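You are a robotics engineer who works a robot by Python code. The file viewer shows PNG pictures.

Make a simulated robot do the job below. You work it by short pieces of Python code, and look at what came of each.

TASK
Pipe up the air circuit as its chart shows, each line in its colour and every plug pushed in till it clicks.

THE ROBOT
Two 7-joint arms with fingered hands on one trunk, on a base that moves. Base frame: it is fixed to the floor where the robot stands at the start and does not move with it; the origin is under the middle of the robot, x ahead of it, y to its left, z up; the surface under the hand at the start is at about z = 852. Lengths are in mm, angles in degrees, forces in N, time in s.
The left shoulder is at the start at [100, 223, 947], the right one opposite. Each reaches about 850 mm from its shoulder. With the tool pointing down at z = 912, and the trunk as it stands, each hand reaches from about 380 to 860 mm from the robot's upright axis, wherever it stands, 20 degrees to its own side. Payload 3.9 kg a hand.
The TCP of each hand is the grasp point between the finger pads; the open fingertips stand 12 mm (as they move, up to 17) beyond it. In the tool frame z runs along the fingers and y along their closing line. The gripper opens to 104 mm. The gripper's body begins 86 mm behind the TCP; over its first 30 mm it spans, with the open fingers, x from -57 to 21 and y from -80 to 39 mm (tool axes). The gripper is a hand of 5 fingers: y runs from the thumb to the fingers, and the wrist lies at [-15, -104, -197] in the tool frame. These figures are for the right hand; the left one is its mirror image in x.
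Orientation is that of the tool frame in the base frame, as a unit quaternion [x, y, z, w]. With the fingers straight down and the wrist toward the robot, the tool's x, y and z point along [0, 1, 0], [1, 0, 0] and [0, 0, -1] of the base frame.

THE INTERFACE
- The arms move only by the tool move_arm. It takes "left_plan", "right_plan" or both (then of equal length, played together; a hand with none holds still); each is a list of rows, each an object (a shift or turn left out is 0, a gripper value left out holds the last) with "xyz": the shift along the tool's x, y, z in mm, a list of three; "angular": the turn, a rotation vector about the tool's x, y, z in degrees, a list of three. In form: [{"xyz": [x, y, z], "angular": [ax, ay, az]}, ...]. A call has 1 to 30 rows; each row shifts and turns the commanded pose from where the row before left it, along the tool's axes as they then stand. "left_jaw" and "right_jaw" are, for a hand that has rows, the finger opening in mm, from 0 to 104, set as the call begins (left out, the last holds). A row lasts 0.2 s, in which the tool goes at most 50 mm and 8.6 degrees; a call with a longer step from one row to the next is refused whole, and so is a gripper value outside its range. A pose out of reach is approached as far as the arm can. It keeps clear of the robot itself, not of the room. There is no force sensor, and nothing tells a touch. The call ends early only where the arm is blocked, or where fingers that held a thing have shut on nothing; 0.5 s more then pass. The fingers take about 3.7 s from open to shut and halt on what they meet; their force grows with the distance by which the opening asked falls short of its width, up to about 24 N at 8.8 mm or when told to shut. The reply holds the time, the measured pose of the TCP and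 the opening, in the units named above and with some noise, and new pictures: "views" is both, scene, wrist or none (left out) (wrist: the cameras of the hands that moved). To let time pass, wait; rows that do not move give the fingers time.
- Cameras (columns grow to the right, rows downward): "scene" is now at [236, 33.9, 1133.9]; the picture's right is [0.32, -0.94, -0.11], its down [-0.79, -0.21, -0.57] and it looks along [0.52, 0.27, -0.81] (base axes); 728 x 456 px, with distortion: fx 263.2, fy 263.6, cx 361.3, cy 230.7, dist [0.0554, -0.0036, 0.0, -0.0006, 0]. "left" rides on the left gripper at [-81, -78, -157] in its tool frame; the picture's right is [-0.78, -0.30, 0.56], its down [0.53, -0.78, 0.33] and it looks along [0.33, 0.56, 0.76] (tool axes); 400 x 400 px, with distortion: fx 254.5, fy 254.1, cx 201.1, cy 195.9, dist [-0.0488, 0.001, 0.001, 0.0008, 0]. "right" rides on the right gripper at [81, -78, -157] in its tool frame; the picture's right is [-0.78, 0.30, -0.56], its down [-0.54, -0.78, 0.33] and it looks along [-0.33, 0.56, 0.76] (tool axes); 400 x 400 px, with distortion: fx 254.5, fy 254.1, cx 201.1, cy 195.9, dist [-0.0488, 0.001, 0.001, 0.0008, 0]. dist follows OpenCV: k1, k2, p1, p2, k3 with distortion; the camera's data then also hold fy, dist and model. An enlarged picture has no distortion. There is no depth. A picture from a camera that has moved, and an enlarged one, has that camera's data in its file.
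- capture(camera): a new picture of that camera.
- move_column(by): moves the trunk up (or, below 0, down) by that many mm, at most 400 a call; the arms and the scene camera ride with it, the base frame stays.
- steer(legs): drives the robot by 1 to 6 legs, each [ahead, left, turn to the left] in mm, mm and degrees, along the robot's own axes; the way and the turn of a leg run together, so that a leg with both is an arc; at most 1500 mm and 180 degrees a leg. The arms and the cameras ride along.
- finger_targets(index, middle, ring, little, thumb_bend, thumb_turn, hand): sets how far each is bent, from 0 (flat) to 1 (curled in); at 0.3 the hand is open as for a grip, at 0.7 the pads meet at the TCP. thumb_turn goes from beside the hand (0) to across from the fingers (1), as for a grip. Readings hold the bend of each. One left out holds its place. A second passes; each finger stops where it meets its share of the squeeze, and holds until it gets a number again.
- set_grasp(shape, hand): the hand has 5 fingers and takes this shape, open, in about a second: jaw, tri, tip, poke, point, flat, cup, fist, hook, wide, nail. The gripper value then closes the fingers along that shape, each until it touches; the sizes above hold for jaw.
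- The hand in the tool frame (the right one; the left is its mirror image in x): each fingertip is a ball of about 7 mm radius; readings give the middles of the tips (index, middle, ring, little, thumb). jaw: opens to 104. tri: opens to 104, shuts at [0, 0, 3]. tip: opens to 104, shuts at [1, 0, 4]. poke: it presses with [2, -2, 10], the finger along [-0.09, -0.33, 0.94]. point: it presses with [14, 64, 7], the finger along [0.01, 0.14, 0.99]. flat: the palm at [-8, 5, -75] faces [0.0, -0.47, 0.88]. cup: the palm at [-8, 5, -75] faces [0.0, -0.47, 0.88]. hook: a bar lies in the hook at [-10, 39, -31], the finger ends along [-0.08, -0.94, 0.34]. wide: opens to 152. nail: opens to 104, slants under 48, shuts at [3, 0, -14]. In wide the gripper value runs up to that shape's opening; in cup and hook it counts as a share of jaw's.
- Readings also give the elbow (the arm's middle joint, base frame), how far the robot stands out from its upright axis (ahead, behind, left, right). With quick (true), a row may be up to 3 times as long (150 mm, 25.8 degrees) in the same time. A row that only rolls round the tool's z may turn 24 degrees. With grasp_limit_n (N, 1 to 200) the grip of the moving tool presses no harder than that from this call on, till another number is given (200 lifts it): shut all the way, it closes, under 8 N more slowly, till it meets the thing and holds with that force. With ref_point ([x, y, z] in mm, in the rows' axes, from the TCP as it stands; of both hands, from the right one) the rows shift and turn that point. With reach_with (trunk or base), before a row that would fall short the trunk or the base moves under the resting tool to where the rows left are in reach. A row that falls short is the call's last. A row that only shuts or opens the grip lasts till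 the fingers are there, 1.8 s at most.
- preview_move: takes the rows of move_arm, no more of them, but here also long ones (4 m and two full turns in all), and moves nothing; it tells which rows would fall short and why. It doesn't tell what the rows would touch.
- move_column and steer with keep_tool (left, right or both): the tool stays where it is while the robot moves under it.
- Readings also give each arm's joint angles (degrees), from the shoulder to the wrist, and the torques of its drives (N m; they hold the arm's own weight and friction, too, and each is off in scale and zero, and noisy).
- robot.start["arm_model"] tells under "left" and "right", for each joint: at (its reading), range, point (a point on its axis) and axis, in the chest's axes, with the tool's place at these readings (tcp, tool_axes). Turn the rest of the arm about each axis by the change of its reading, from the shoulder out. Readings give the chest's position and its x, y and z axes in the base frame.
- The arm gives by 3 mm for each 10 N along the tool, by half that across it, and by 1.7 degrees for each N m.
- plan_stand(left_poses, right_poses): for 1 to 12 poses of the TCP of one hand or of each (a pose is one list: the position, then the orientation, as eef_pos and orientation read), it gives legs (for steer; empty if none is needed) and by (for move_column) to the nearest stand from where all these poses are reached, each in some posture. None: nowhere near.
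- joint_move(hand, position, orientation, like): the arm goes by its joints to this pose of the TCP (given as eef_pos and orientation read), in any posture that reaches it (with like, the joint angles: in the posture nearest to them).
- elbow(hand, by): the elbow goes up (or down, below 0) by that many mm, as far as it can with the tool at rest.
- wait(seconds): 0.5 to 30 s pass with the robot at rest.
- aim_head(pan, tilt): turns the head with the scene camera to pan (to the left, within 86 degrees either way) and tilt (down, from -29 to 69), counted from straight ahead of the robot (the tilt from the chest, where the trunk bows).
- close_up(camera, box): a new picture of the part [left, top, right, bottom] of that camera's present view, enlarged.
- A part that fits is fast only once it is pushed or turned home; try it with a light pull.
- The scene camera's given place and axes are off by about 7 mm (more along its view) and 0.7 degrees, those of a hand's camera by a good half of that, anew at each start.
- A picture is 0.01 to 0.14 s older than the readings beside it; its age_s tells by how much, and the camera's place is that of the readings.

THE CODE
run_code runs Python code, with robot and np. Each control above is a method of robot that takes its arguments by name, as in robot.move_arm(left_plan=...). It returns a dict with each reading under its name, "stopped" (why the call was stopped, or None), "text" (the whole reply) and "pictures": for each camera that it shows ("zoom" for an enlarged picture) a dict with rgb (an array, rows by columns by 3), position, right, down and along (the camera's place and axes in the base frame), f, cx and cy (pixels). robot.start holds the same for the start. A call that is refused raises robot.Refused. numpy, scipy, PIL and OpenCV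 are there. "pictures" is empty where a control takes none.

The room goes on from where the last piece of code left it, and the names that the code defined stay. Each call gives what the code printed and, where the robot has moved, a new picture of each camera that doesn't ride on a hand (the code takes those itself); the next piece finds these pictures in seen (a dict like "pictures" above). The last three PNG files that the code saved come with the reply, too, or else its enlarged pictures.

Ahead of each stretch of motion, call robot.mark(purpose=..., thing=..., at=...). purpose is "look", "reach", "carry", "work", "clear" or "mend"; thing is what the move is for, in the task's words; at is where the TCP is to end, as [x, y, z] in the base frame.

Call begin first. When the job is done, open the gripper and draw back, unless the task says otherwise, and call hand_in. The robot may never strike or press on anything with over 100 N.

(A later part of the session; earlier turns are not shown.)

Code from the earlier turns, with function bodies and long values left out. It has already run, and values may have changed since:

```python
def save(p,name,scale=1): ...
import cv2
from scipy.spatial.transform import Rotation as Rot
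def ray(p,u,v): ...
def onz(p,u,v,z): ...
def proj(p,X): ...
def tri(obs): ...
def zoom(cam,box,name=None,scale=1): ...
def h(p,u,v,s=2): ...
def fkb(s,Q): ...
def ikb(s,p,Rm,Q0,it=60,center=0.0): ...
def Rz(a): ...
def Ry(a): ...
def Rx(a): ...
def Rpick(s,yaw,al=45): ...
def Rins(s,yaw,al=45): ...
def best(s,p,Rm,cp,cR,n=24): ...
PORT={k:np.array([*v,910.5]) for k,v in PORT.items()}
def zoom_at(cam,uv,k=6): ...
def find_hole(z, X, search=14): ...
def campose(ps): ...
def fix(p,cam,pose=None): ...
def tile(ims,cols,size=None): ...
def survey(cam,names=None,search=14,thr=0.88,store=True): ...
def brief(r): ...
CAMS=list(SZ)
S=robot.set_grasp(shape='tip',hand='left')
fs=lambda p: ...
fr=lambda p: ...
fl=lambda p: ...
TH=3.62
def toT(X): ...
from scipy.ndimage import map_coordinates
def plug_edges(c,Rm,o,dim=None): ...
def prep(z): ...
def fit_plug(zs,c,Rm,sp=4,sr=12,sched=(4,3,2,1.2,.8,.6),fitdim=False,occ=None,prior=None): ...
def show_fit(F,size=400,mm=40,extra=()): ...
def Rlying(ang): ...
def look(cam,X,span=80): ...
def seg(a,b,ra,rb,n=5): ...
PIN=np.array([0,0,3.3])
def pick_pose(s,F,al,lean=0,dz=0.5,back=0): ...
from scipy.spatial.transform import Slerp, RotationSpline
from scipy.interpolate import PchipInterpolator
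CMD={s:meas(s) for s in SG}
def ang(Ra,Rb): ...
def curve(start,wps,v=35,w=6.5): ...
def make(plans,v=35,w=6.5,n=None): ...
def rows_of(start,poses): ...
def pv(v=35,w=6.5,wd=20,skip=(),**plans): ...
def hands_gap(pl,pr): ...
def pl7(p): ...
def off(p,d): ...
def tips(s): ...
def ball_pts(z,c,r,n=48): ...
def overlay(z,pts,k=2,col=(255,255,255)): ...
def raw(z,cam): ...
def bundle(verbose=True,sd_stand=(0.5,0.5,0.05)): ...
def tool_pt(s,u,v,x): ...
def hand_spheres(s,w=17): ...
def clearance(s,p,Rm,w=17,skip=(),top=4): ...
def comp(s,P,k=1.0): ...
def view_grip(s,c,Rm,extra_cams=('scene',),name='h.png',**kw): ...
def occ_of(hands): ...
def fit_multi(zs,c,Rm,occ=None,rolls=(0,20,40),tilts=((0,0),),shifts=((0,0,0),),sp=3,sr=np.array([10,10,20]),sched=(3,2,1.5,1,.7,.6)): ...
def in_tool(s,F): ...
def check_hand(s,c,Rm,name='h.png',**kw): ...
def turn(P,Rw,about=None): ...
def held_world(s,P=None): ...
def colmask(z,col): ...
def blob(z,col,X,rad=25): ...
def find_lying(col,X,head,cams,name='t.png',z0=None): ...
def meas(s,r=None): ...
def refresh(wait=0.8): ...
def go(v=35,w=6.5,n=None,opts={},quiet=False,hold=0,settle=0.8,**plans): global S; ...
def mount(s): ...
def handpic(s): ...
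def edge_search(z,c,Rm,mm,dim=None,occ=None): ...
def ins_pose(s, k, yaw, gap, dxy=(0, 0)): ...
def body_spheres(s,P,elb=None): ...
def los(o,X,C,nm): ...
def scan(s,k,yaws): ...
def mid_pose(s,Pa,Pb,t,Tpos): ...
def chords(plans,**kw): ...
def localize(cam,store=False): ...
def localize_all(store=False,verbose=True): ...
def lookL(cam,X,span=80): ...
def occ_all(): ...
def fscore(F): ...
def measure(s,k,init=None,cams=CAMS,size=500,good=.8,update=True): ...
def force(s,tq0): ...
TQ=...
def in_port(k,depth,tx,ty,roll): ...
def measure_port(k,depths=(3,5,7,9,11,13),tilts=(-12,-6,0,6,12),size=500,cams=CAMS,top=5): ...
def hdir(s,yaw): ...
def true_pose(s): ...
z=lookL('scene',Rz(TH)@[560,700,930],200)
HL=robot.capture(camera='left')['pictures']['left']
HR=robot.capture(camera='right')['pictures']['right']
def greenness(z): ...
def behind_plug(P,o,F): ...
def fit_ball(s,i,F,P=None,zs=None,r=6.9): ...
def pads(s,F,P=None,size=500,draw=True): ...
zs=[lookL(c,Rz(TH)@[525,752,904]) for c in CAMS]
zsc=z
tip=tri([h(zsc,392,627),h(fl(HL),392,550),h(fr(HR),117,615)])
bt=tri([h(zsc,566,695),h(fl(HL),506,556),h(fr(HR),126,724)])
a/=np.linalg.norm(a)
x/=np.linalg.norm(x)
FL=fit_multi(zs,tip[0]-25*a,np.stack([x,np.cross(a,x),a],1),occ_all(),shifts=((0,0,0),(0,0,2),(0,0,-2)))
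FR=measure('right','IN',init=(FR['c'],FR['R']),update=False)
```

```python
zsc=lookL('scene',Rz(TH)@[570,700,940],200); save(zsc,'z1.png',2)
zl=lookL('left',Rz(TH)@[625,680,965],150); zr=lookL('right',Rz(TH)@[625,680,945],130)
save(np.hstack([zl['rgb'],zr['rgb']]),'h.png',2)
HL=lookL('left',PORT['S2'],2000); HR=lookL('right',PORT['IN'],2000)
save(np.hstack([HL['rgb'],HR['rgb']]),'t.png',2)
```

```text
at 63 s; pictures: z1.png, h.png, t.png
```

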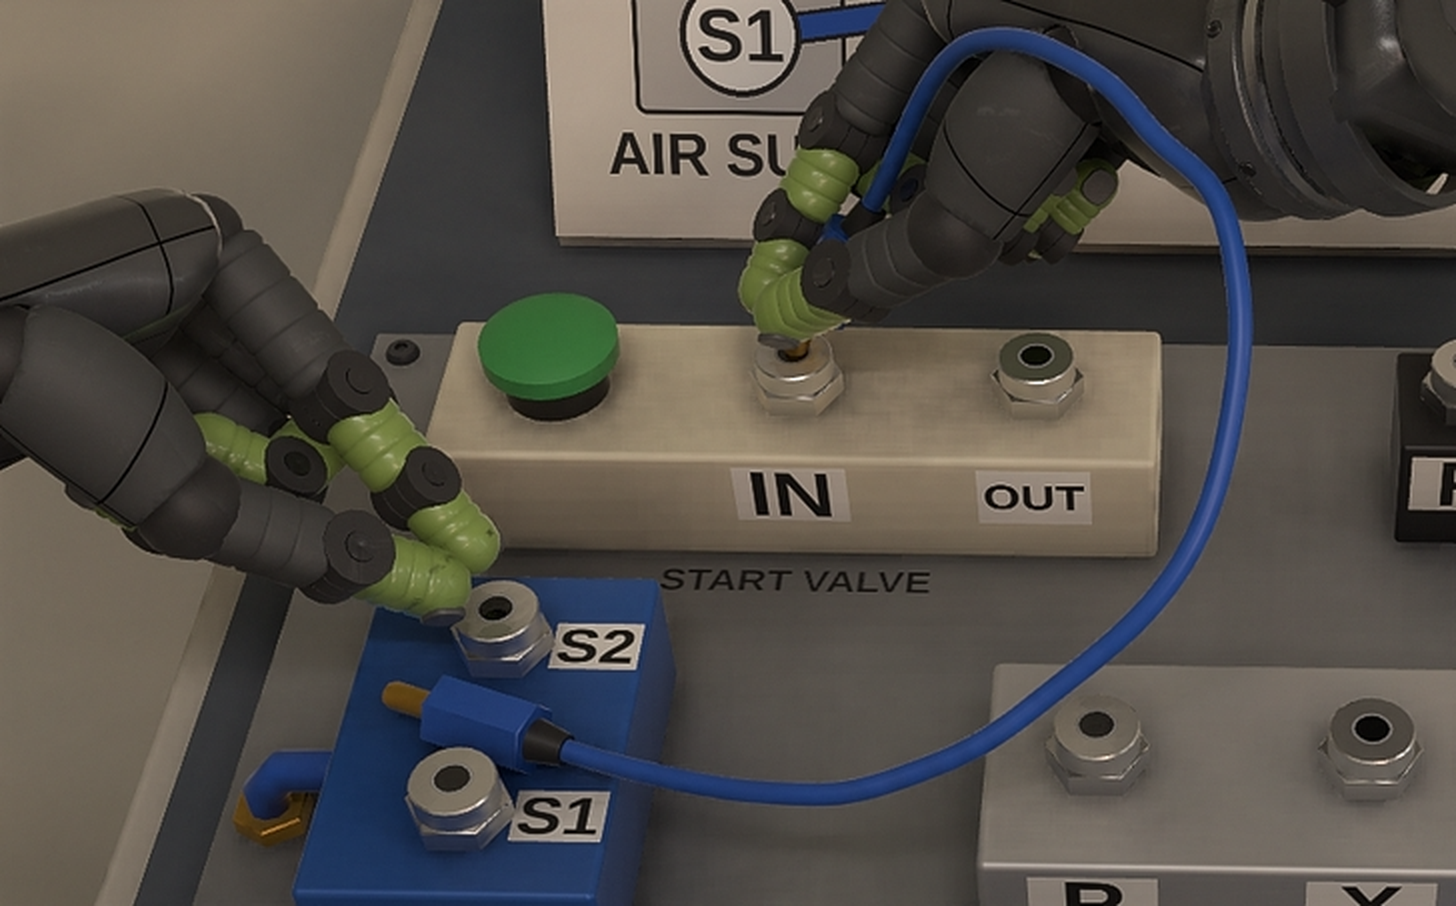

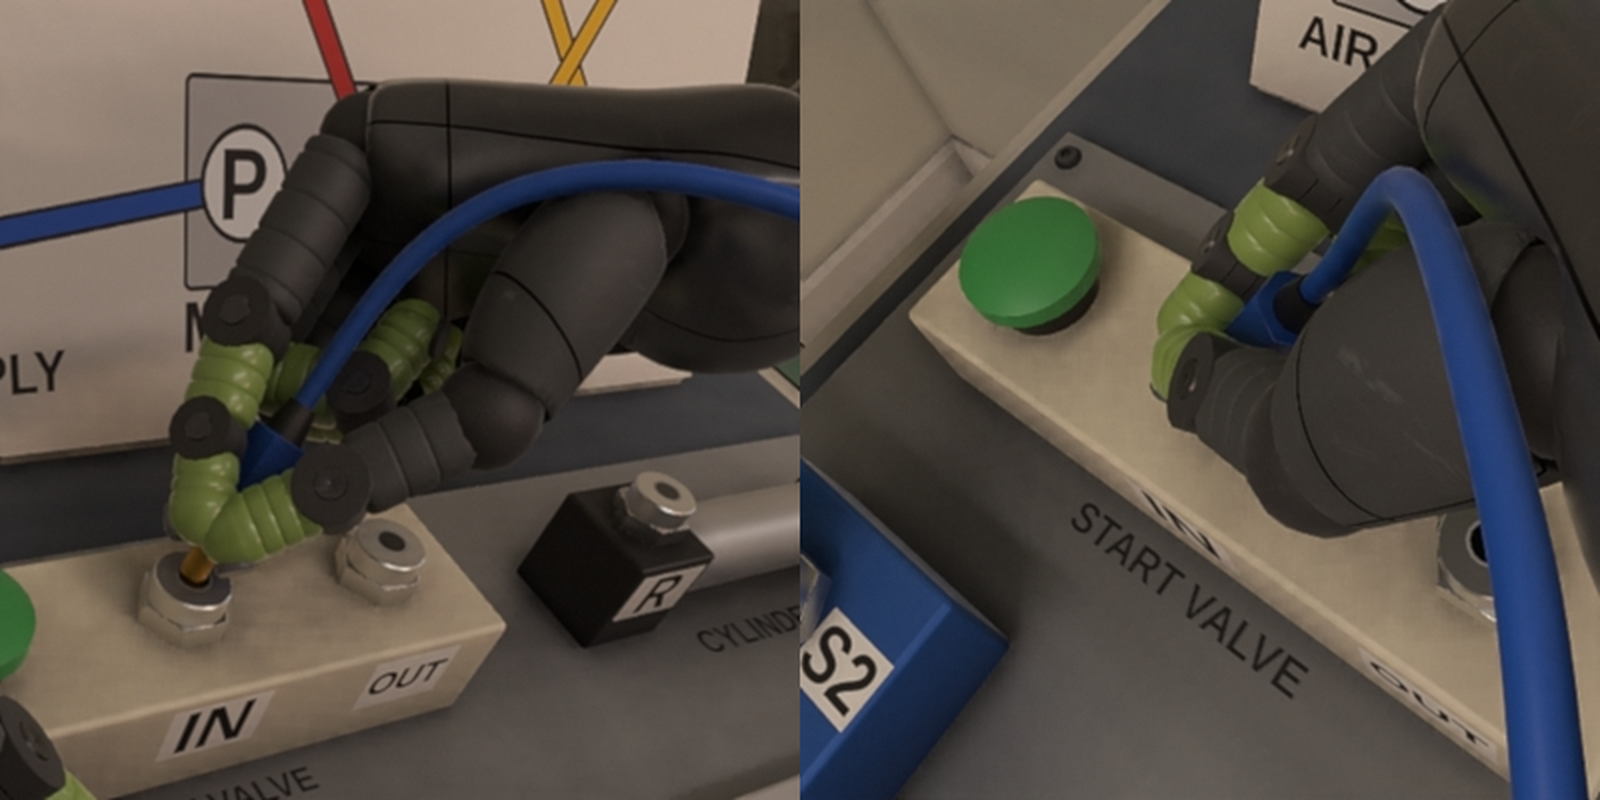

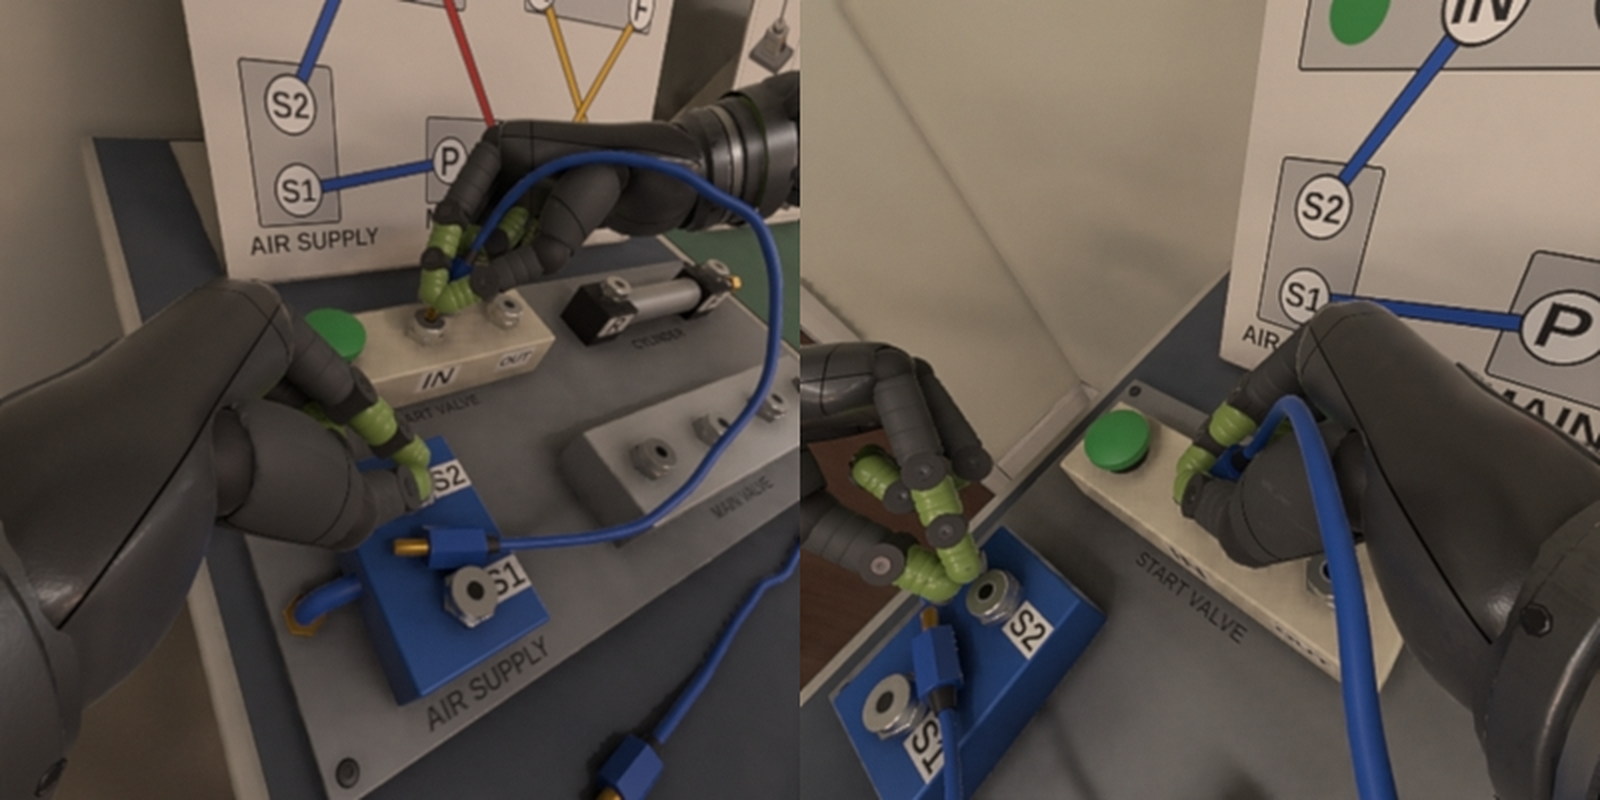

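```python
def tube3d(za,pa,zb,pb,s=2):
    pb=(np.array(pb,float)+.5)/s-.5; u=np.r_[0,np.cumsum(np.linalg.norm(np.diff(pb,axis=0),axis=1))]
    from scipy.interpolate import CubicSpline
    PB=CubicSpline(u,pb)(np.linspace(0,u[-1],800)); out=[]
    for p in pa:
        o,d=ray(*h(za,*p,s)); X=o+d*((np.linspace(855,1250,1200)-o[2])/d[2])[:,None]; ok=(X-zb['position'])@zb['along']>20; X=X[ok]
        D=np.linalg.norm(proj(zb,X)[:,None]-PB[None],axis=2).min(1); out.append([toT(X[i]).round(0).tolist() for i in range(1,len(D)-1) if D[i]<1.5 and D[i]<=D[i-1] and D[i]<D[i+1]])
    return out
pa=[(875,210),(895,160),(915,110),(945,62),(990,38),(1050,48),(1110,85),(1170,148),(1215,195),(1240,300),(1228,440),(1175,590),(1100,668),(1000,735),(900,782),(800,794),(690,776),(572,750)]
pb=[(474,256),(500,212),(530,185),(570,166),(620,159),(670,167),(720,194),(755,215),(773,260),(774,330),(762,390),(725,445),(690,490),(650,525),(590,539),(498,545)]
for p,x in zip(pa,tube3d(zsc,pa,HL,pb)): print(p,x)
print(toT(tri([h(zsc,873,211),h(zl,305,404),h(zr,510,294)])[0]))
```

```text
(875, 210) [[649.0, 673.0, 946.0], [547.0, 657.0, 1028.0]]
(895, 160) [[653.0, 668.0, 958.0], [561.0, 654.0, 1030.0]]
(915, 110) [[652.0, 662.0, 973.0], [581.0, 652.0, 1027.0]]
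(945, 62) [[644.0, 653.0, 993.0], [606.0, 648.0, 1020.0]]
(990, 38) []
(1050, 48) [[658.0, 630.0, 987.0], [657.0, 630.0, 987.0], [625.0, 628.0, 1010.0]]
(1110, 85) [[688.0, 618.0, 955.0], [607.0, 614.0, 1014.0]]
(1170, 148) [[712.0, 604.0, 917.0], [587.0, 601.0, 1013.0]]
(1215, 195) [[726.0, 593.0, 891.0], [575.0, 591.0, 1010.0]]
(1240, 300) [[557.0, 586.0, 998.0]]
(1228, 440) [[536.0, 588.0, 979.0]]
(1175, 590) [[515.0, 598.0, 956.0]]
(1100, 668) [[506.0, 613.0, 942.0]]
(1000, 735) [[498.0, 634.0, 929.0]]
(900, 782) [[492.0, 655.0, 921.0]]
(800, 794) [[493.0, 677.0, 916.0]]
(690, 776) [[502.0, 702.0, 909.0], [502.0, 702.0, 910.0]]
(572, 750) [[513.0, 730.0, 904.0]]
[649.73 673.97 945.95]
at 63 s; pictures: none, as the robot has not moved
```

```python
def align(a,b):
    ax=np.cross(a,b); s_=np.linalg.norm(ax); return Rot.from_rotvec(ax/max(s_,1e-9)*np.arctan2(s_,a@b)).as_matrix()
def axis_grasp(s,X,a,yaw,al):
    Rm=align(np.array([0,0,-1.]),a/np.linalg.norm(a))@Rins(s,TH+yaw,al); return X-Rm@PIN,Rm
TW=Rz(TH)
for X,a in (((652,662,973),(.17,.37,-.91)),((649,658,983),(.34,.38,-.86))):
    for al in (0,15,30):
        for yaw in (-40,-20,0,20,40):
            G=axis_grasp('left',TW@X,TW@a,yaw,al); b=best('left',*G,np.array(S['chest position']),np.array(S['chest axes']).T,n=8)
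            print(X,al,yaw,hands_gap(G,meas('right')),clearance('left',*G,20,top=2),[x and x[0] for x in b])
```

```text
(652, 662, 973) 0 -40 (-9, 'index', 'mid') [('little/button', 51.7), ('little/IN', 51.9)] [None, None]
(652, 662, 973) 0 -20 (-13, 'index', 'index') [('little/button', 41.2), ('little/IN', 45.8)] [35, 13]
(652, 662, 973) 0 0 (-12, 'index', 'index') [('little/button', 34.2), ('little/IN', 39.9)] [49, 43]
(652, 662, 973) 0 20 (-9, 'index', 'index') [('little/button', 28.1), ('little/IN', 34.9)] [57, 40]
(652, 662, 973) 0 40 (-6, 'thumb', 'thumb') [('wrist/S1', 9.0), ('wrist/supply', 20.1)] [39, 31]
(652, 662, 973) 15 -40 (-9, 'index', 'index') [('index/OUT', 57.9), ('thumb/IN', 60.6)] [None, None]
(652, 662, 973) 15 -20 (-14, 'index', 'index') [('little/button', 53.6), ('thumb/IN', 59.4)] [47, 19]
(652, 662, 973) 15 0 (-12, 'index', 'index') [('little/button', 47.0), ('little/IN', 55.2)] [60, 24]
(652, 662, 973) 15 20 (-9, 'index', 'index') [('little/button', 43.5), ('little/IN', 50.0)] [53, 15]
(652, 662, 973) 15 40 (-6, 'index', 'index') [('little/button', 39.3), ('little/IN', 42.9)] [30, None]
(652, 662, 973) 30 -40 (-9, 'index', 'index') [('index/OUT', 57.9), ('thumb/IN', 60.7)] [None, None]
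(652, 662, 973) 30 -20 (-15, 'index', 'index') [('thumb/IN', 59.4), ('thumb/OUT', 60.9)] [50, 14]
(652, 662, 973) 30 0 (-13, 'index', 'index') [('thumb/OUT', 57.0), ('thumb/IN', 58.9)] [57, 49]
(652, 662, 973) 30 20 (-9, 'index', 'index') [('thumb/OUT', 53.7), ('little/button', 58.6)] [51, 4]
(652, 662, 973) 30 40 (-6, 'index', 'index') [('thumb/OUT', 51.4), ('little/button', 55.3)] [42, 0]
(649, 658, 983) 0 -40 (-16, 'index', 'index') [('little/IN', 66.7), ('little/button', 67.0)] [None, None]
(649, 658, 983) 0 -20 (-15, 'index', 'index') [('little/button', 56.3), ('little/IN', 59.3)] [41, 11]
(649, 658, 983) 0 0 (-10, 'index', 'index') [('little/button', 47.5), ('little/IN', 51.4)] [41, 50]
(649, 658, 983) 0 20 (-6, 'index', 'index') [('wrist/S1', 31.3), ('wrist/pipe', 32.3)] [40, 55]
(649, 658, 983) 0 40 (-6, 'thumb', 'thumb') [('wrist/S1', -9.5), ('wrist/supply', -2.3)] [25, 53]
(649, 658, 983) 15 -40 (-16, 'index', 'index') [('index/OUT', 68.8), ('thumb/IN', 69.1)] [None, None]
(649, 658, 983) 15 -20 (-15, 'index', 'index') [('thumb/OUT', 66.8), ('thumb/IN', 67.4)] [38, 29]
(649, 658, 983) 15 0 (-10, 'index', 'index') [('little/button', 59.8), ('thumb/OUT', 63.0)] [60, 41]
(649, 658, 983) 15 20 (-6, 'index', 'index') [('little/button', 53.1), ('little/IN', 57.8)] [53, 19]
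(649, 658, 983) 15 40 (-6, 'thumb', 'thumb') [('wrist/S1', 32.5), ('wrist/supply', 40.9)] [37, 3]
(649, 658, 983) 30 -40 (-15, 'index', 'index') [('index/OUT', 68.7), ('thumb/IN', 69.1)] [34, 7]
(649, 658, 983) 30 -20 (-16, 'index', 'index') [('thumb/OUT', 66.8), ('thumb/IN', 67.4)] [49, 17]
(649, 658, 983) 30 0 (-10, 'index', 'index') [('thumb/OUT', 63.0), ('thumb/IN', 66.8)] [34, 10]
(649, 658, 983) 30 20 (-6, 'index', 'index') [('thumb/OUT', 60.2), ('little/button', 67.1)] [48, None]
(649, 658, 983) 30 40 (-5, 'thumb', 'thumb') [('thumb/OUT', 58.7), ('little/button', 61.2)] [45, None]
at 63 s; pictures: none, as the robot has not moved
```

```python
Rm=Rpick('left',TH-90,38); Xm=TW@[538,588,981]
G=(Xm-Rm@[0,0,-11],Rm); PG=(G[0]-Rm[:,2]*50,Rm)
W1=(TW@[545,770,985],Slerp([0,1],Rot.from_matrix([CMD['left'][1],Rm]))(.15).as_matrix())
W2=(TW@[515,660,1040],Slerp([0,1],Rot.from_matrix([CMD['left'][1],Rm]))(.75).as_matrix())
print(toT(G[0]),toT(PG[0]),ang(CMD['left'][1],Rm))
pv(left=[W1,W2,PG,G],wd=40)
TUBE=np.array([(649,673,946),(653,668,958),(652,662,973),(644,653,993),(625,628,1010),(607,614,1014),(587,601,1013),(575,591,1010),(557,586,998),(536,588,979),(515,598,956),(506,613,942),(498,634,929),(492,655,921),(493,677,916),(502,702,909),(513,730,904)])@TW.T
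def dens(P,step=5):
    u=np.r_[0,np.cumsum(np.linalg.norm(np.diff(P,axis=0),axis=1))]; return PchipInterpolator(u,P)(np.arange(0,u[-1],step))
def tube_gap(s,P,T_,w=20):
    A,nm=hand_spheres(s,w); D=np.linalg.norm((A[:,:3]@P[1].T+P[0])[:,None]-T_[None],axis=2).min(1)-A[:,3]-2.5; return round(float(D.min())),nm[D.argmin()]
print([tube_gap('left',p,dens(TUBE),36) for p in make(dict(left=[W1,W2,PG,G]))['left']])
```

```text
[544.77 588.   972.33] [ 513.99  588.   1011.73] 114.48851049719642
21 rows: every row is in reach
left fingertips at the last pose, as now bent (base frame): [[507.0, 618.0, 967.0], [481.0, 623.0, 1019.0], [489.0, 626.0, 1035.0], [495.0, 627.0, 1047.0], [509.0, 629.0, 970.0]]
  left [('thumb/S1', (21.7, 0)), ('index/S2', (22.6, 0)), ('thumb/S2', (23.8, 0)), ('thumb/supply', (29.6, 0)), ('thumb/P', (56.7, 20))]
  hands apart (15, 'little', 'wrist')
[(41, 'thumb'), (57, 'thumb'), (75, 'thumb'), (84, 'thumb'), (90, 'thumb'), (94, 'thumb'), (98, 'thumb'), (101, 'thumb'), (102, 'index'), (95, 'index'), (87, 'index'), (79, 'index'), (73, 'index'), (67, 'index'), (57, 'index'), (46, 'index'), (39, 'index'), (37, 'index'), (27, 'index'), (15, 'thumb'), (7, 'mid')]
at 63 s; pictures: scene
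```

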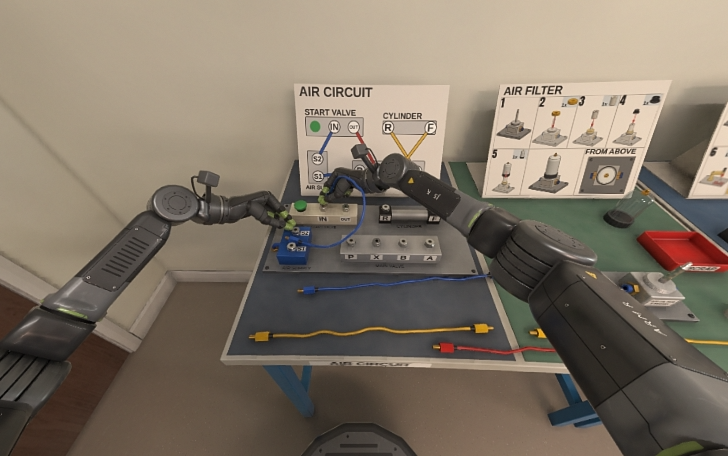

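```python
robot.mark(purpose='mend',thing='middle of the blue line',at=G[0].round().tolist())
go(left=[W1,W2,PG,G],opts=dict(left_jaw=38),settle=0.1)
HL=robot.capture(camera='left')['pictures']['left']; HR=robot.capture(camera='right')['pictures']['right']
save(np.hstack([HL['rgb'],HR['rgb'],handpic('left')]),'h.png',1.3)
```

```text
left at [506.2 621.5 972.4] err [-0.3  0.3  0. ] (reply [-1.6  0.5 -0.2] ) rot [ 0.1 -0.  -0.1] w 38.1 q [ 64  26 -60 103  55 -61 -37] elb [ 235  958 1039]
at 68 s; pictures: scene, h.png
```

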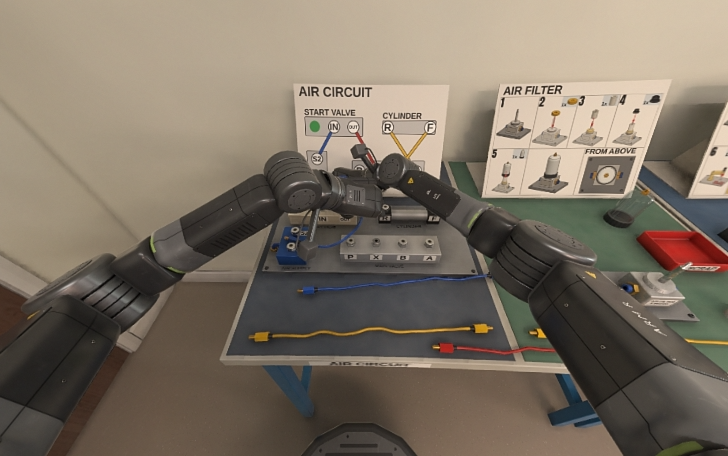

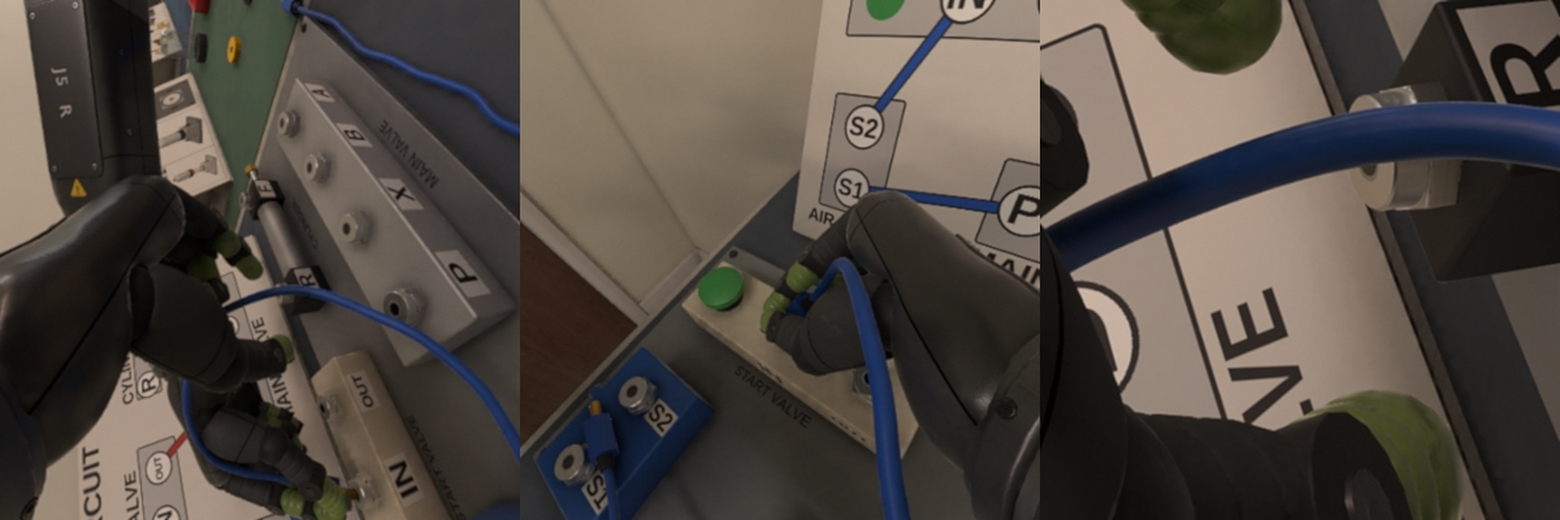

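```python
go(left=[CMD['left']],n=1,opts=dict(left_jaw=0,grasp_limit_n=8),settle=0.1)
save(handpic('left'),'h.png',1.3)
RL=Rpick('left',TH-100,12)
WL=[mid_pose('left',CMD['left'],(0,RL),.35,(535,622,1045)),(TW@[560,705,1140],RL)]
WR=[off(CMD['right'],hdir('right',20)*30+[0,0,8]),off((CMD['right'][0],Rins('right',TH+5,45)),[0,-85,30])]
pv(left=WL,right=WR,v=22,wd=40)
```

```text
left at [506.8 621.4 972.7] err [0.2 0.1 0.3] (reply [-1.1  0.4  0.1] ) rot [ 0.  -0.1 -0.1] w 0.1 q [ 64  26 -60 103  55 -61 -37] elb [ 235  958 1039]
12 rows: every row is in reach
left fingertips at the last pose, as now bent (base frame): [[513.0, 733.0, 1136.0], [512.0, 741.0, 1198.0], [526.0, 742.0, 1208.0], [537.0, 741.0, 1216.0], [517.0, 742.0, 1136.0]]
right fingertips at the last pose, as now bent (base frame): [[602.0, 652.0, 955.0], [605.0, 601.0, 991.0], [604.0, 585.0, 984.0], [606.0, 573.0, 979.0], [594.0, 648.0, 954.0]]
  left [('index/X', (63.3, 0)), ('thumb/P', (63.5, 0)), ('index/main', (73.7, 0)), ('thumb/main', (73.8, 0)), ('index/P', (85.0, 1))]
  right [('little/OUT', (11.5, 0)), ('thumb/IN', (14.6, 0)), ('ring/OUT', (15.0, 0)), ('index/IN', (15.4, 0)), ('thumb/OUT', (19.8, 4))]
  hands apart (18, 'little', 'cam')
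at 71 s; pictures: scene, h.png
```

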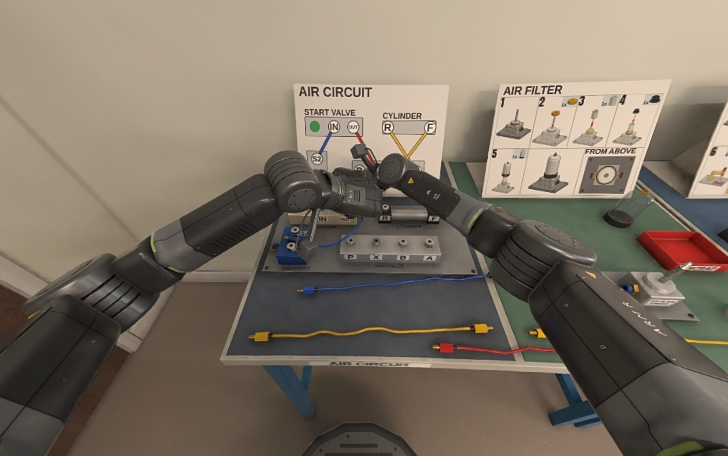

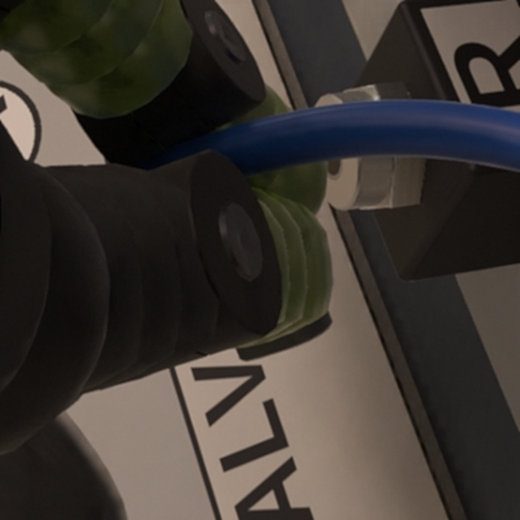

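```python
go(right=[CMD['right']],n=1,opts=dict(right_jaw=38),settle=0)
robot.mark(purpose='mend',thing='blue line',at=WL[-1][0].round().tolist())
go(left=WL,right=WR,v=22,settle=1.0)
HL=robot.capture(camera='left')['pictures']['left']; HR=robot.capture(camera='right')['pictures']['right']
save(np.hstack([HL['rgb'],HR['rgb']]),'h.png',2)
zsc=look('scene',Rz(TH)@[570,720,980],260); save(zsc,'z1.png',2)
```

```text
right at [593.7 731.5 925.9] err [-0.3 -2.5  1.2] (reply [ 1.1 -2.   0.3] ) rot [-0.1  0.   0.1] w 38.4 q [  72    9  -73   49  -75   38 -165] elb [ 320  358 1068]
left at [ 517.1  736.5 1139.4] err [ 2.8 -2.5 -0.6] (reply [ 1.6 -1.8 -0.2] ) rot [ 0.1 -0.   0. ] w 0.1 q [ 89  24 -48  67  97 -97 -59] elb [ 272  954 1169]
right at [597.8 647.2 956.5] err [-1.6 -2.   1.8] (reply [-1.6  0.3 -0.1] ) rot [-0.1  0.2  0. ] w 37.9 q [  80   27  -86   75 -100   30 -121] elb [ 314  260 1107]
at 78 s; pictures: scene, h.png, z1.png
```

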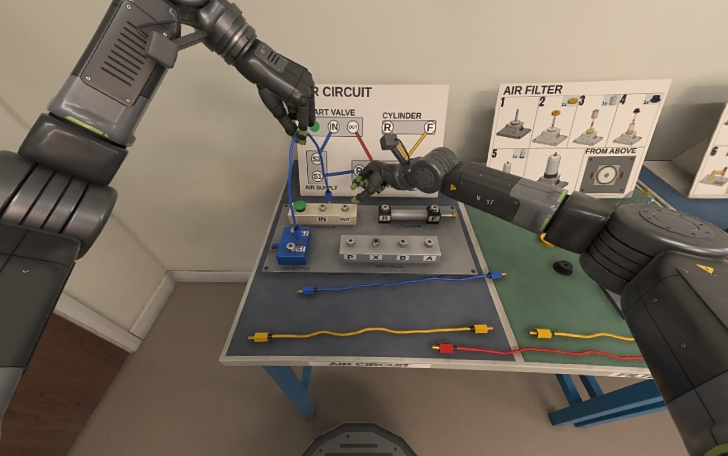

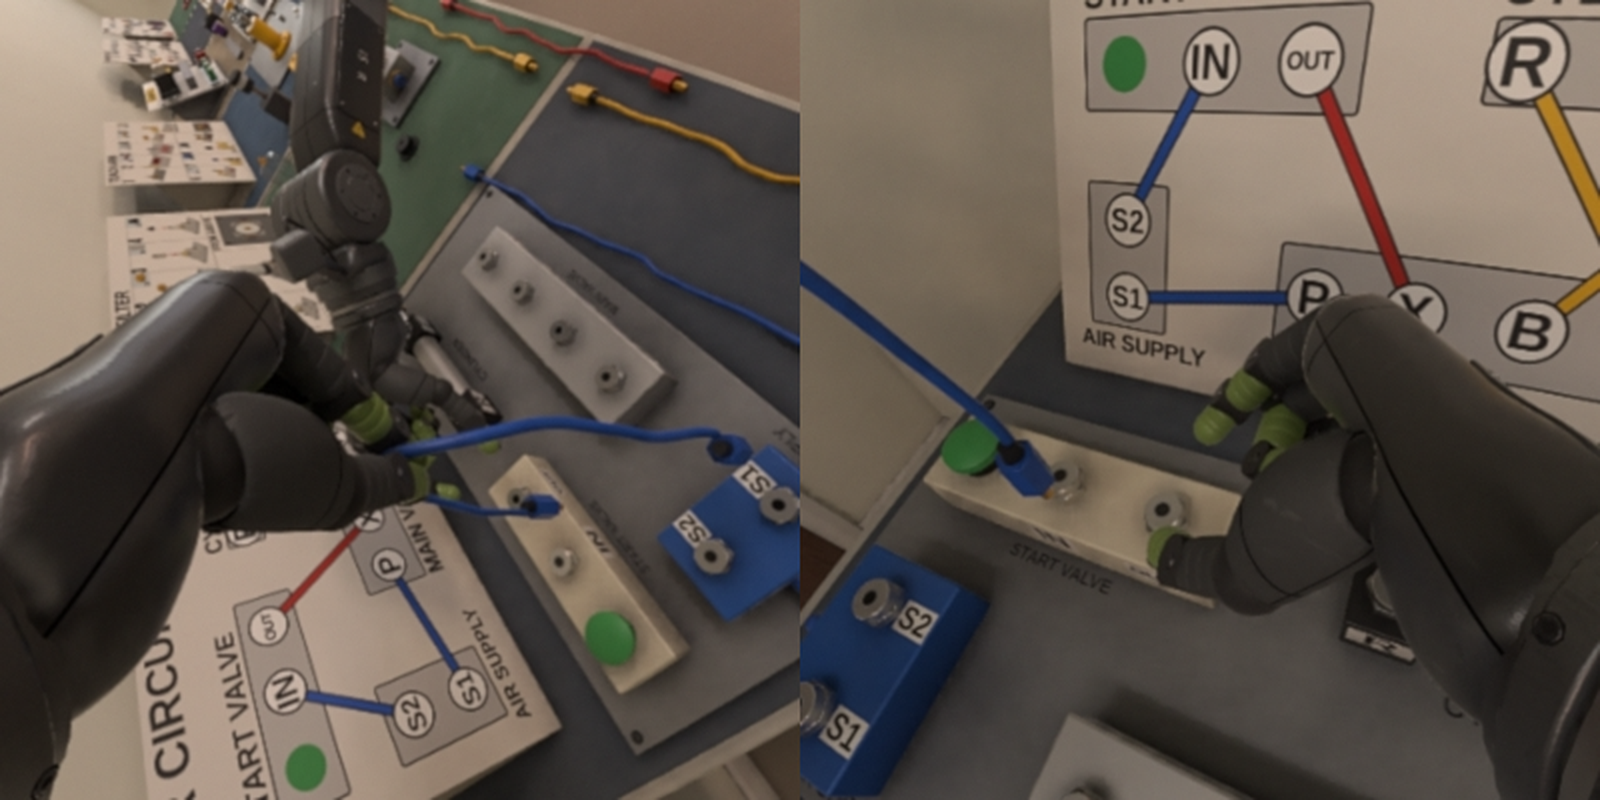

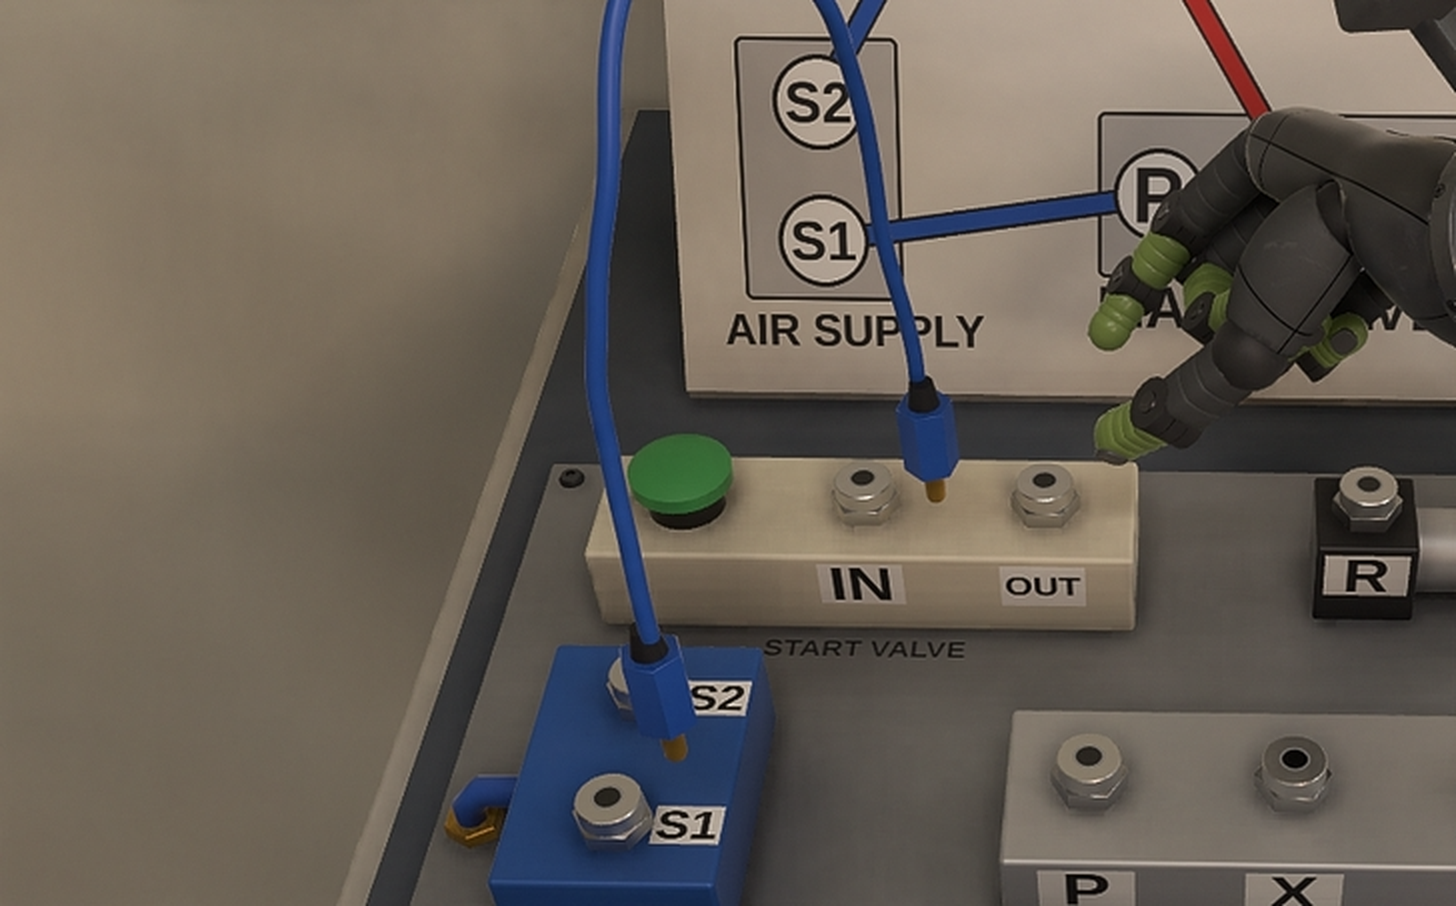

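```python
def frame_of(a):
    a=a/np.linalg.norm(a); x=np.cross([0,-1.,0] if abs(a[1])<.8 else [0,0,1.],a); x/=np.linalg.norm(x); return np.stack([x,np.cross(a,x),a],1)
def fit_free(c,Rm,cams=CAMS,rolls=(0,20,40),size=500,label='',wide=True):
    zs=[z for z in (lookL(cam,c+Rm[:,2]*6) for cam in cams) if z is not None]
    F=fit_multi(zs,c,Rm,occ_all(),rolls=rolls,shifts=((0,0,0),(0,0,3),(0,0,-3)) if wide else ((0,0,0),))
    print(label,'T',toT(F['c']).round(1),'axis',toT(F['a']),'n',[int(e['vis'].sum()) for e in F['E']],F['score'],'off',np.abs(F['off']).max().round(2))
    F['ims']=show_fit(F,size,32)
    while len(F['ims'])<3: F['ims'].append(np.zeros_like(F['ims'][0]))
    return F
def find_hanging(col,X,rad=15,**kw):
    zs=[z for z in (lookL(cam,X,100) for cam in kw.get('cams',CAMS)) if z is not None]; c,e=tri([(z,*blob(z,col,X,rad)) for z in zs]); zs=[prep(lookL(z['cam'],c)) for z in zs]; occ=occ_all(); C=[]
    occ=occ[[min(np.linalg.norm(np.cross(o[:3]-c,(z['position']-c)/np.linalg.norm(z['position']-c))) for z in zs)<o[3]+35 for o in occ]]
    for tx in (-20,-10,0,10,20):
        for ty in (-20,-10,0,10,20):
            for r in (0,20,40):
                Rm=frame_of(np.array([np.radians(tx),np.radians(ty),-1]))@Rz(r); E=[edge_search(z,c,Rm,1.6,None,occ if len(occ) else None) for z in zs]; C.append((sum(e['w'].sum() for e in E)/(10+sum(e['vis'].sum() for e in E)),Rm))
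    C.sort(key=lambda x:-x[0]); F=max([fit_plug(zs,c,Rm,sp=3,sr=np.array([10,10,20]),occ=occ if len(occ) else None,sched=(3,2,1.5,1,.7,.6)) for _,Rm in C[:8]],key=fscore)
    return fit_free(F['c'],F['R'],**kw)
def flat_grasps(s,F,al=45,deep=1.0,back=1.0):
    out=[]; Al=align(np.array([0,0,-1.]),F['a']); x=Al.T@F['R'][:,0]; y0=np.degrees(np.arctan2(x[1],x[0]))-TH+30
    for k in range(6):
        yaw=(y0+60*k+180)%360-180; P=axis_grasp(s,F['c']-back*F['a']-deep*(Al@TW@hdir(s,yaw)),F['a'],yaw,al); out.append((round(yaw,1),P))
    return sorted(out,key=lambda o:o[0])
localize_all(store=True)
XA=tri([h(zsc,928,440),h(fl(HL),540,506),h(fr(HR),226,470)]); XB=tri([h(zsc,660,695),h(fl(HL),733,450)]); print(toT(XA[0]),XA[1],toT(XB[0]),XB[1])
FA=find_hanging('b',XA[0],8,label='A')
for y,P in flat_grasps('right',FA):
    if abs(y)<70: print(y,hands_gap(CMD['left'],P),clearance('right',*P,36,top=2),[x and x[0] for x in best('right',*P,np.array(S['chest position']),np.array(S['chest axes']).T,n=10)])
save(tile(FA['ims'],3),'t.png')
```

```text
scene {'S1': 0.03, 'IN': 0.02, 'OUT': 0.11, 'P': 0.04, 'X': 0.07, 'B': 0.03, 'A': 0.05, 'R': 0.06, 'F': 0.01}
  left {'S1': 0.08, 'S2': 0.09, 'IN': 0.11, 'P': 0.05, 'X': 0.01, 'B': 0.02, 'A': 0.02}
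  right {'S2': 0.07, 'OUT': 0.08}
[611.86 671.83 954.88] [6.09, 4.62, 9.74] [492.96 726.51 961.67] [0.51, 0.51]
A T [620.9 672.1 953. ] axis [ 0.03 -0.01 -1.  ] n [80, 73, 74] [0.79, 0.93, 0.84] off 0.27
-45.8 (14, 'index', 'cam') [('index/OUT', 40.0), ('thumb/IN', 44.9)] [22, 29]
14.2 (54, 'index', 'cam') [('index/IN', 39.4), ('little/OUT', 44.0)] [37, 42]
at 89 s; pictures: t.png
```

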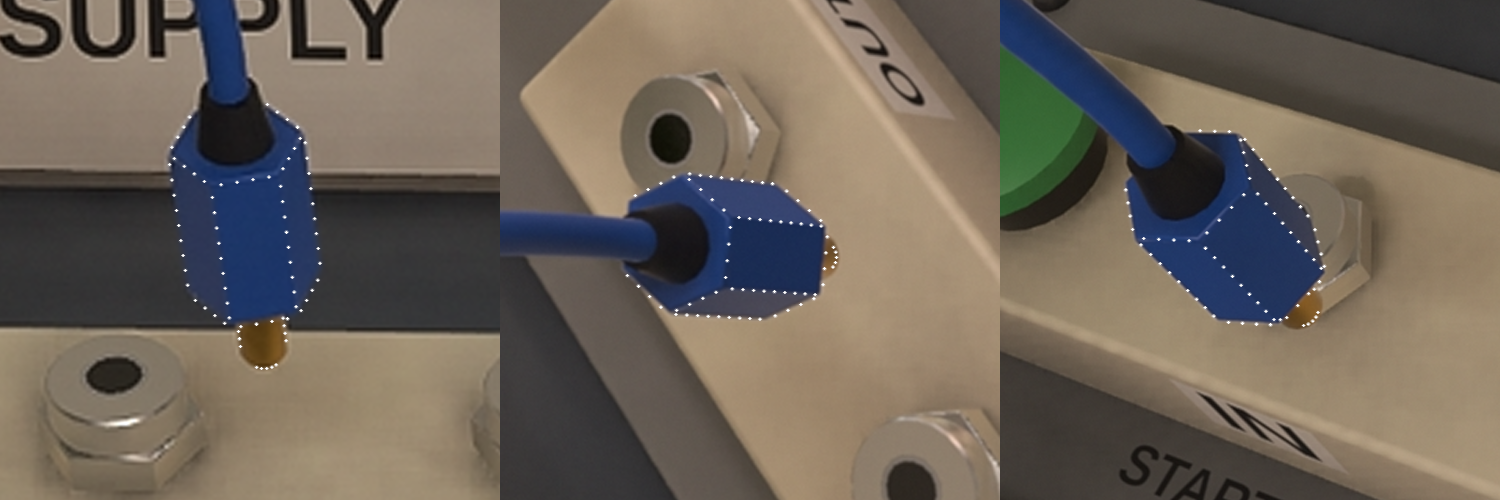

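```python
yaw,G=min(flat_grasps('right',FA,deep=0,back=3),key=lambda o:abs(o[0]-5))
robot.mark(purpose='reach',thing='blue plug for IN',at=G[0].round().tolist())
def compT(s,P): return P[0]-(true_pose(s)[0]-CMD[s][0]),P[1]
go(right=[compT('right',G)],v=18,opts=dict(right_jaw=28),settle=0.3)
localize_all(verbose=False)
FA=fit_free(FA['c'],FA['R'],rolls=(0,),wide=False); B=pads('right',FA); p,Rm=true_pose('right'); print([Rm.T@(b-p) for b in B],S['right_fingertips'][0],S['right_fingertips'][4],FA['va'])
save(tile(FA['ims'],3),'t.png')
```

```text
right at [578.1 709.4 958.7] err [-0.6  0.3  1.5] (reply [0.1 0.6 0.8] ) rot [-0.   0.3 -0.1] w 24.7 q [  80   19  -84   69  -93   32 -134] elb [ 327  300 1107]
 T [620.4 668.4 954.3] axis [-0.05 -0.11 -0.99] n [36, 67, 58] [0.78, 0.49, 0.78] off 0.15
    index y 23.4 toward-hand -4.7 toward-tip -2.8 | angle from corner (+ toward hand) -40 56 0.14
    thumb y -19.2 toward-hand -4.7 toward-tip 0.5 | angle from corner (+ toward hand) 15 88 0.17
[array([-0.51, 20.89,  4.71]), array([  0.06, -21.8 ,   4.16])] [-0.6, 20.2, 3.5] [0.1, -21.9, 2.5] 28.971946759746466
at 93 s; pictures: scene, t.png
```

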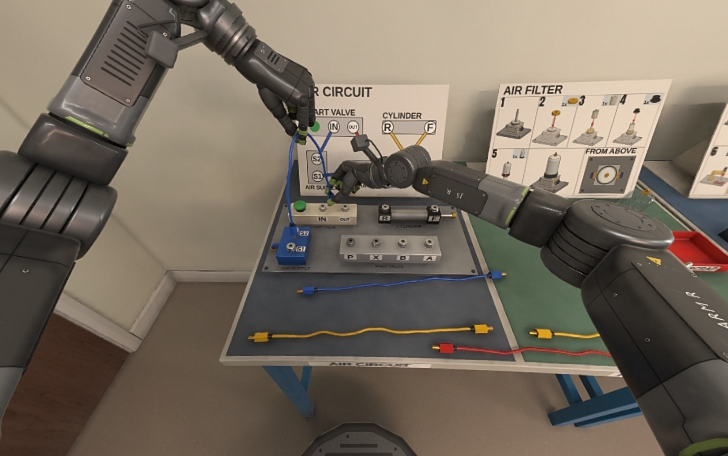

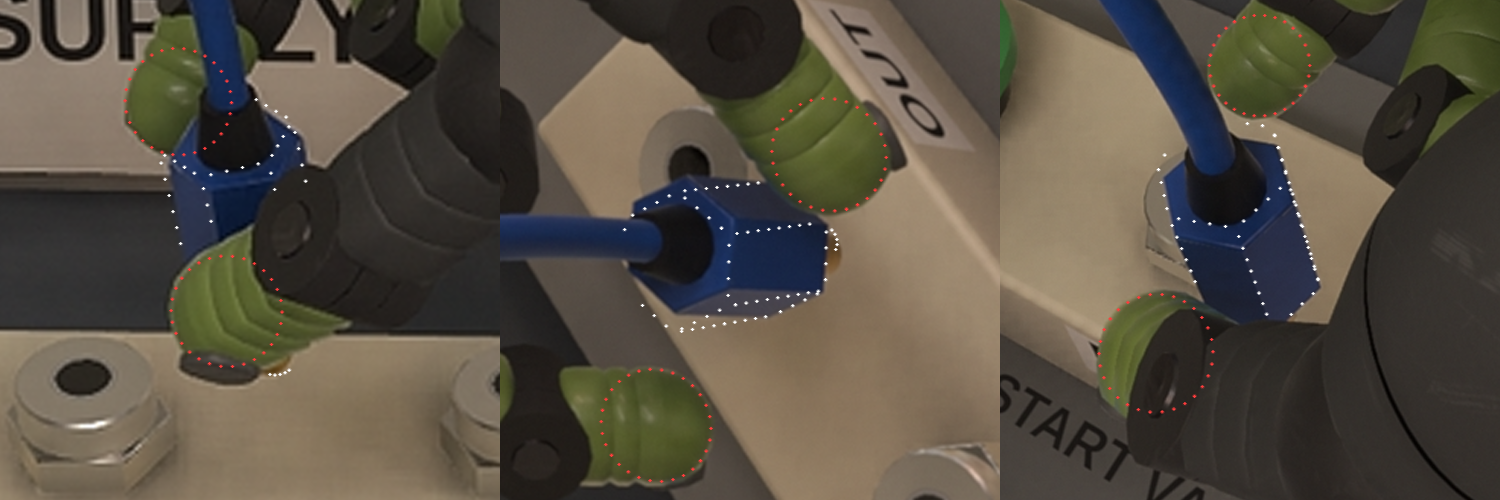

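```python
refresh(0); localize_all(verbose=False)
FA=fit_free(FA['c'],align(FA['a'],np.array([0,0,-1.]))@FA['R'],rolls=(0,10,-10)); B=pads('right',FA); p,Rm=true_pose('right'); print([Rm.T@(b-p) for b in B],FA['va'],true_pose('left')[0]-CMD['left'][0])
save(tile(FA['ims'],3),'t.png')
```

```text
T [620.  667.8 953.1] axis [ 0.02 -0.03 -1.  ] n [34, 65, 56] [0.87, 0.92, 0.92] off 0.2
    index y 24.0 toward-hand -5.2 toward-tip -1.8 | angle from corner (+ toward hand) -42 62 0.1
    thumb y -18.6 toward-hand -5.2 toward-tip -2.1 | angle from corner (+ toward hand) 14 89 0.15
[array([-0.45, 20.8 ,  4.59]), array([  0.08, -21.81,   4.08])] 29.67032205480084 [ 1.83 -1.98 -0.33]
at 93 s; pictures: t.png
```

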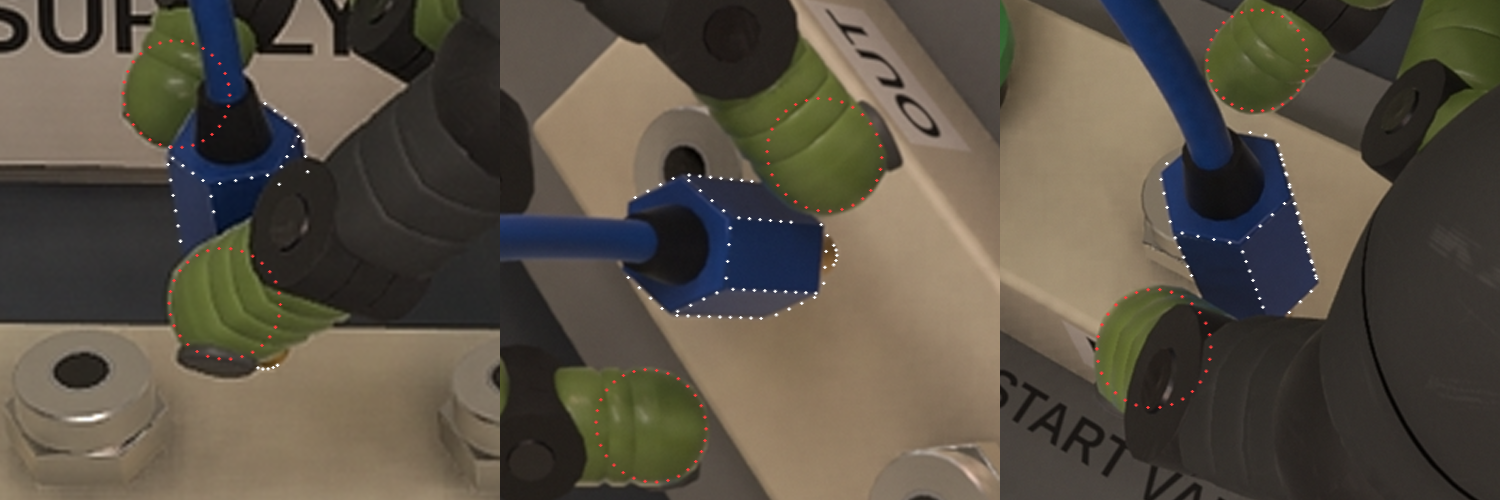

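```python
for i in range(2):
    S=robot.wait(seconds=0.5); print(S['time']); refresh(0); localize_all(verbose=False)
    FA=fit_free(FA['c'],FA['R'],rolls=(0,))
B=pads('right',FA)
save(tile(FA['ims'],3),'t.png')
```

```text
93.2
 T [620.6 668.7 953.1] axis [ 0.02 -0.03 -1.  ] n [35, 68, 58] [0.84, 0.94, 0.91] off 0.18
93.7
 T [620.4 668.6 953. ] axis [ 0.02 -0.03 -1.  ] n [35, 68, 57] [0.85, 0.93, 0.92] off 0.2
    index y 23.5 toward-hand -4.6 toward-tip -1.8 | angle from corner (+ toward hand) -40 62 0.11
    thumb y -19.1 toward-hand -4.6 toward-tip -2.2 | angle from corner (+ toward hand) 16 88 0.16
at 94 s; pictures: scene, t.png
```

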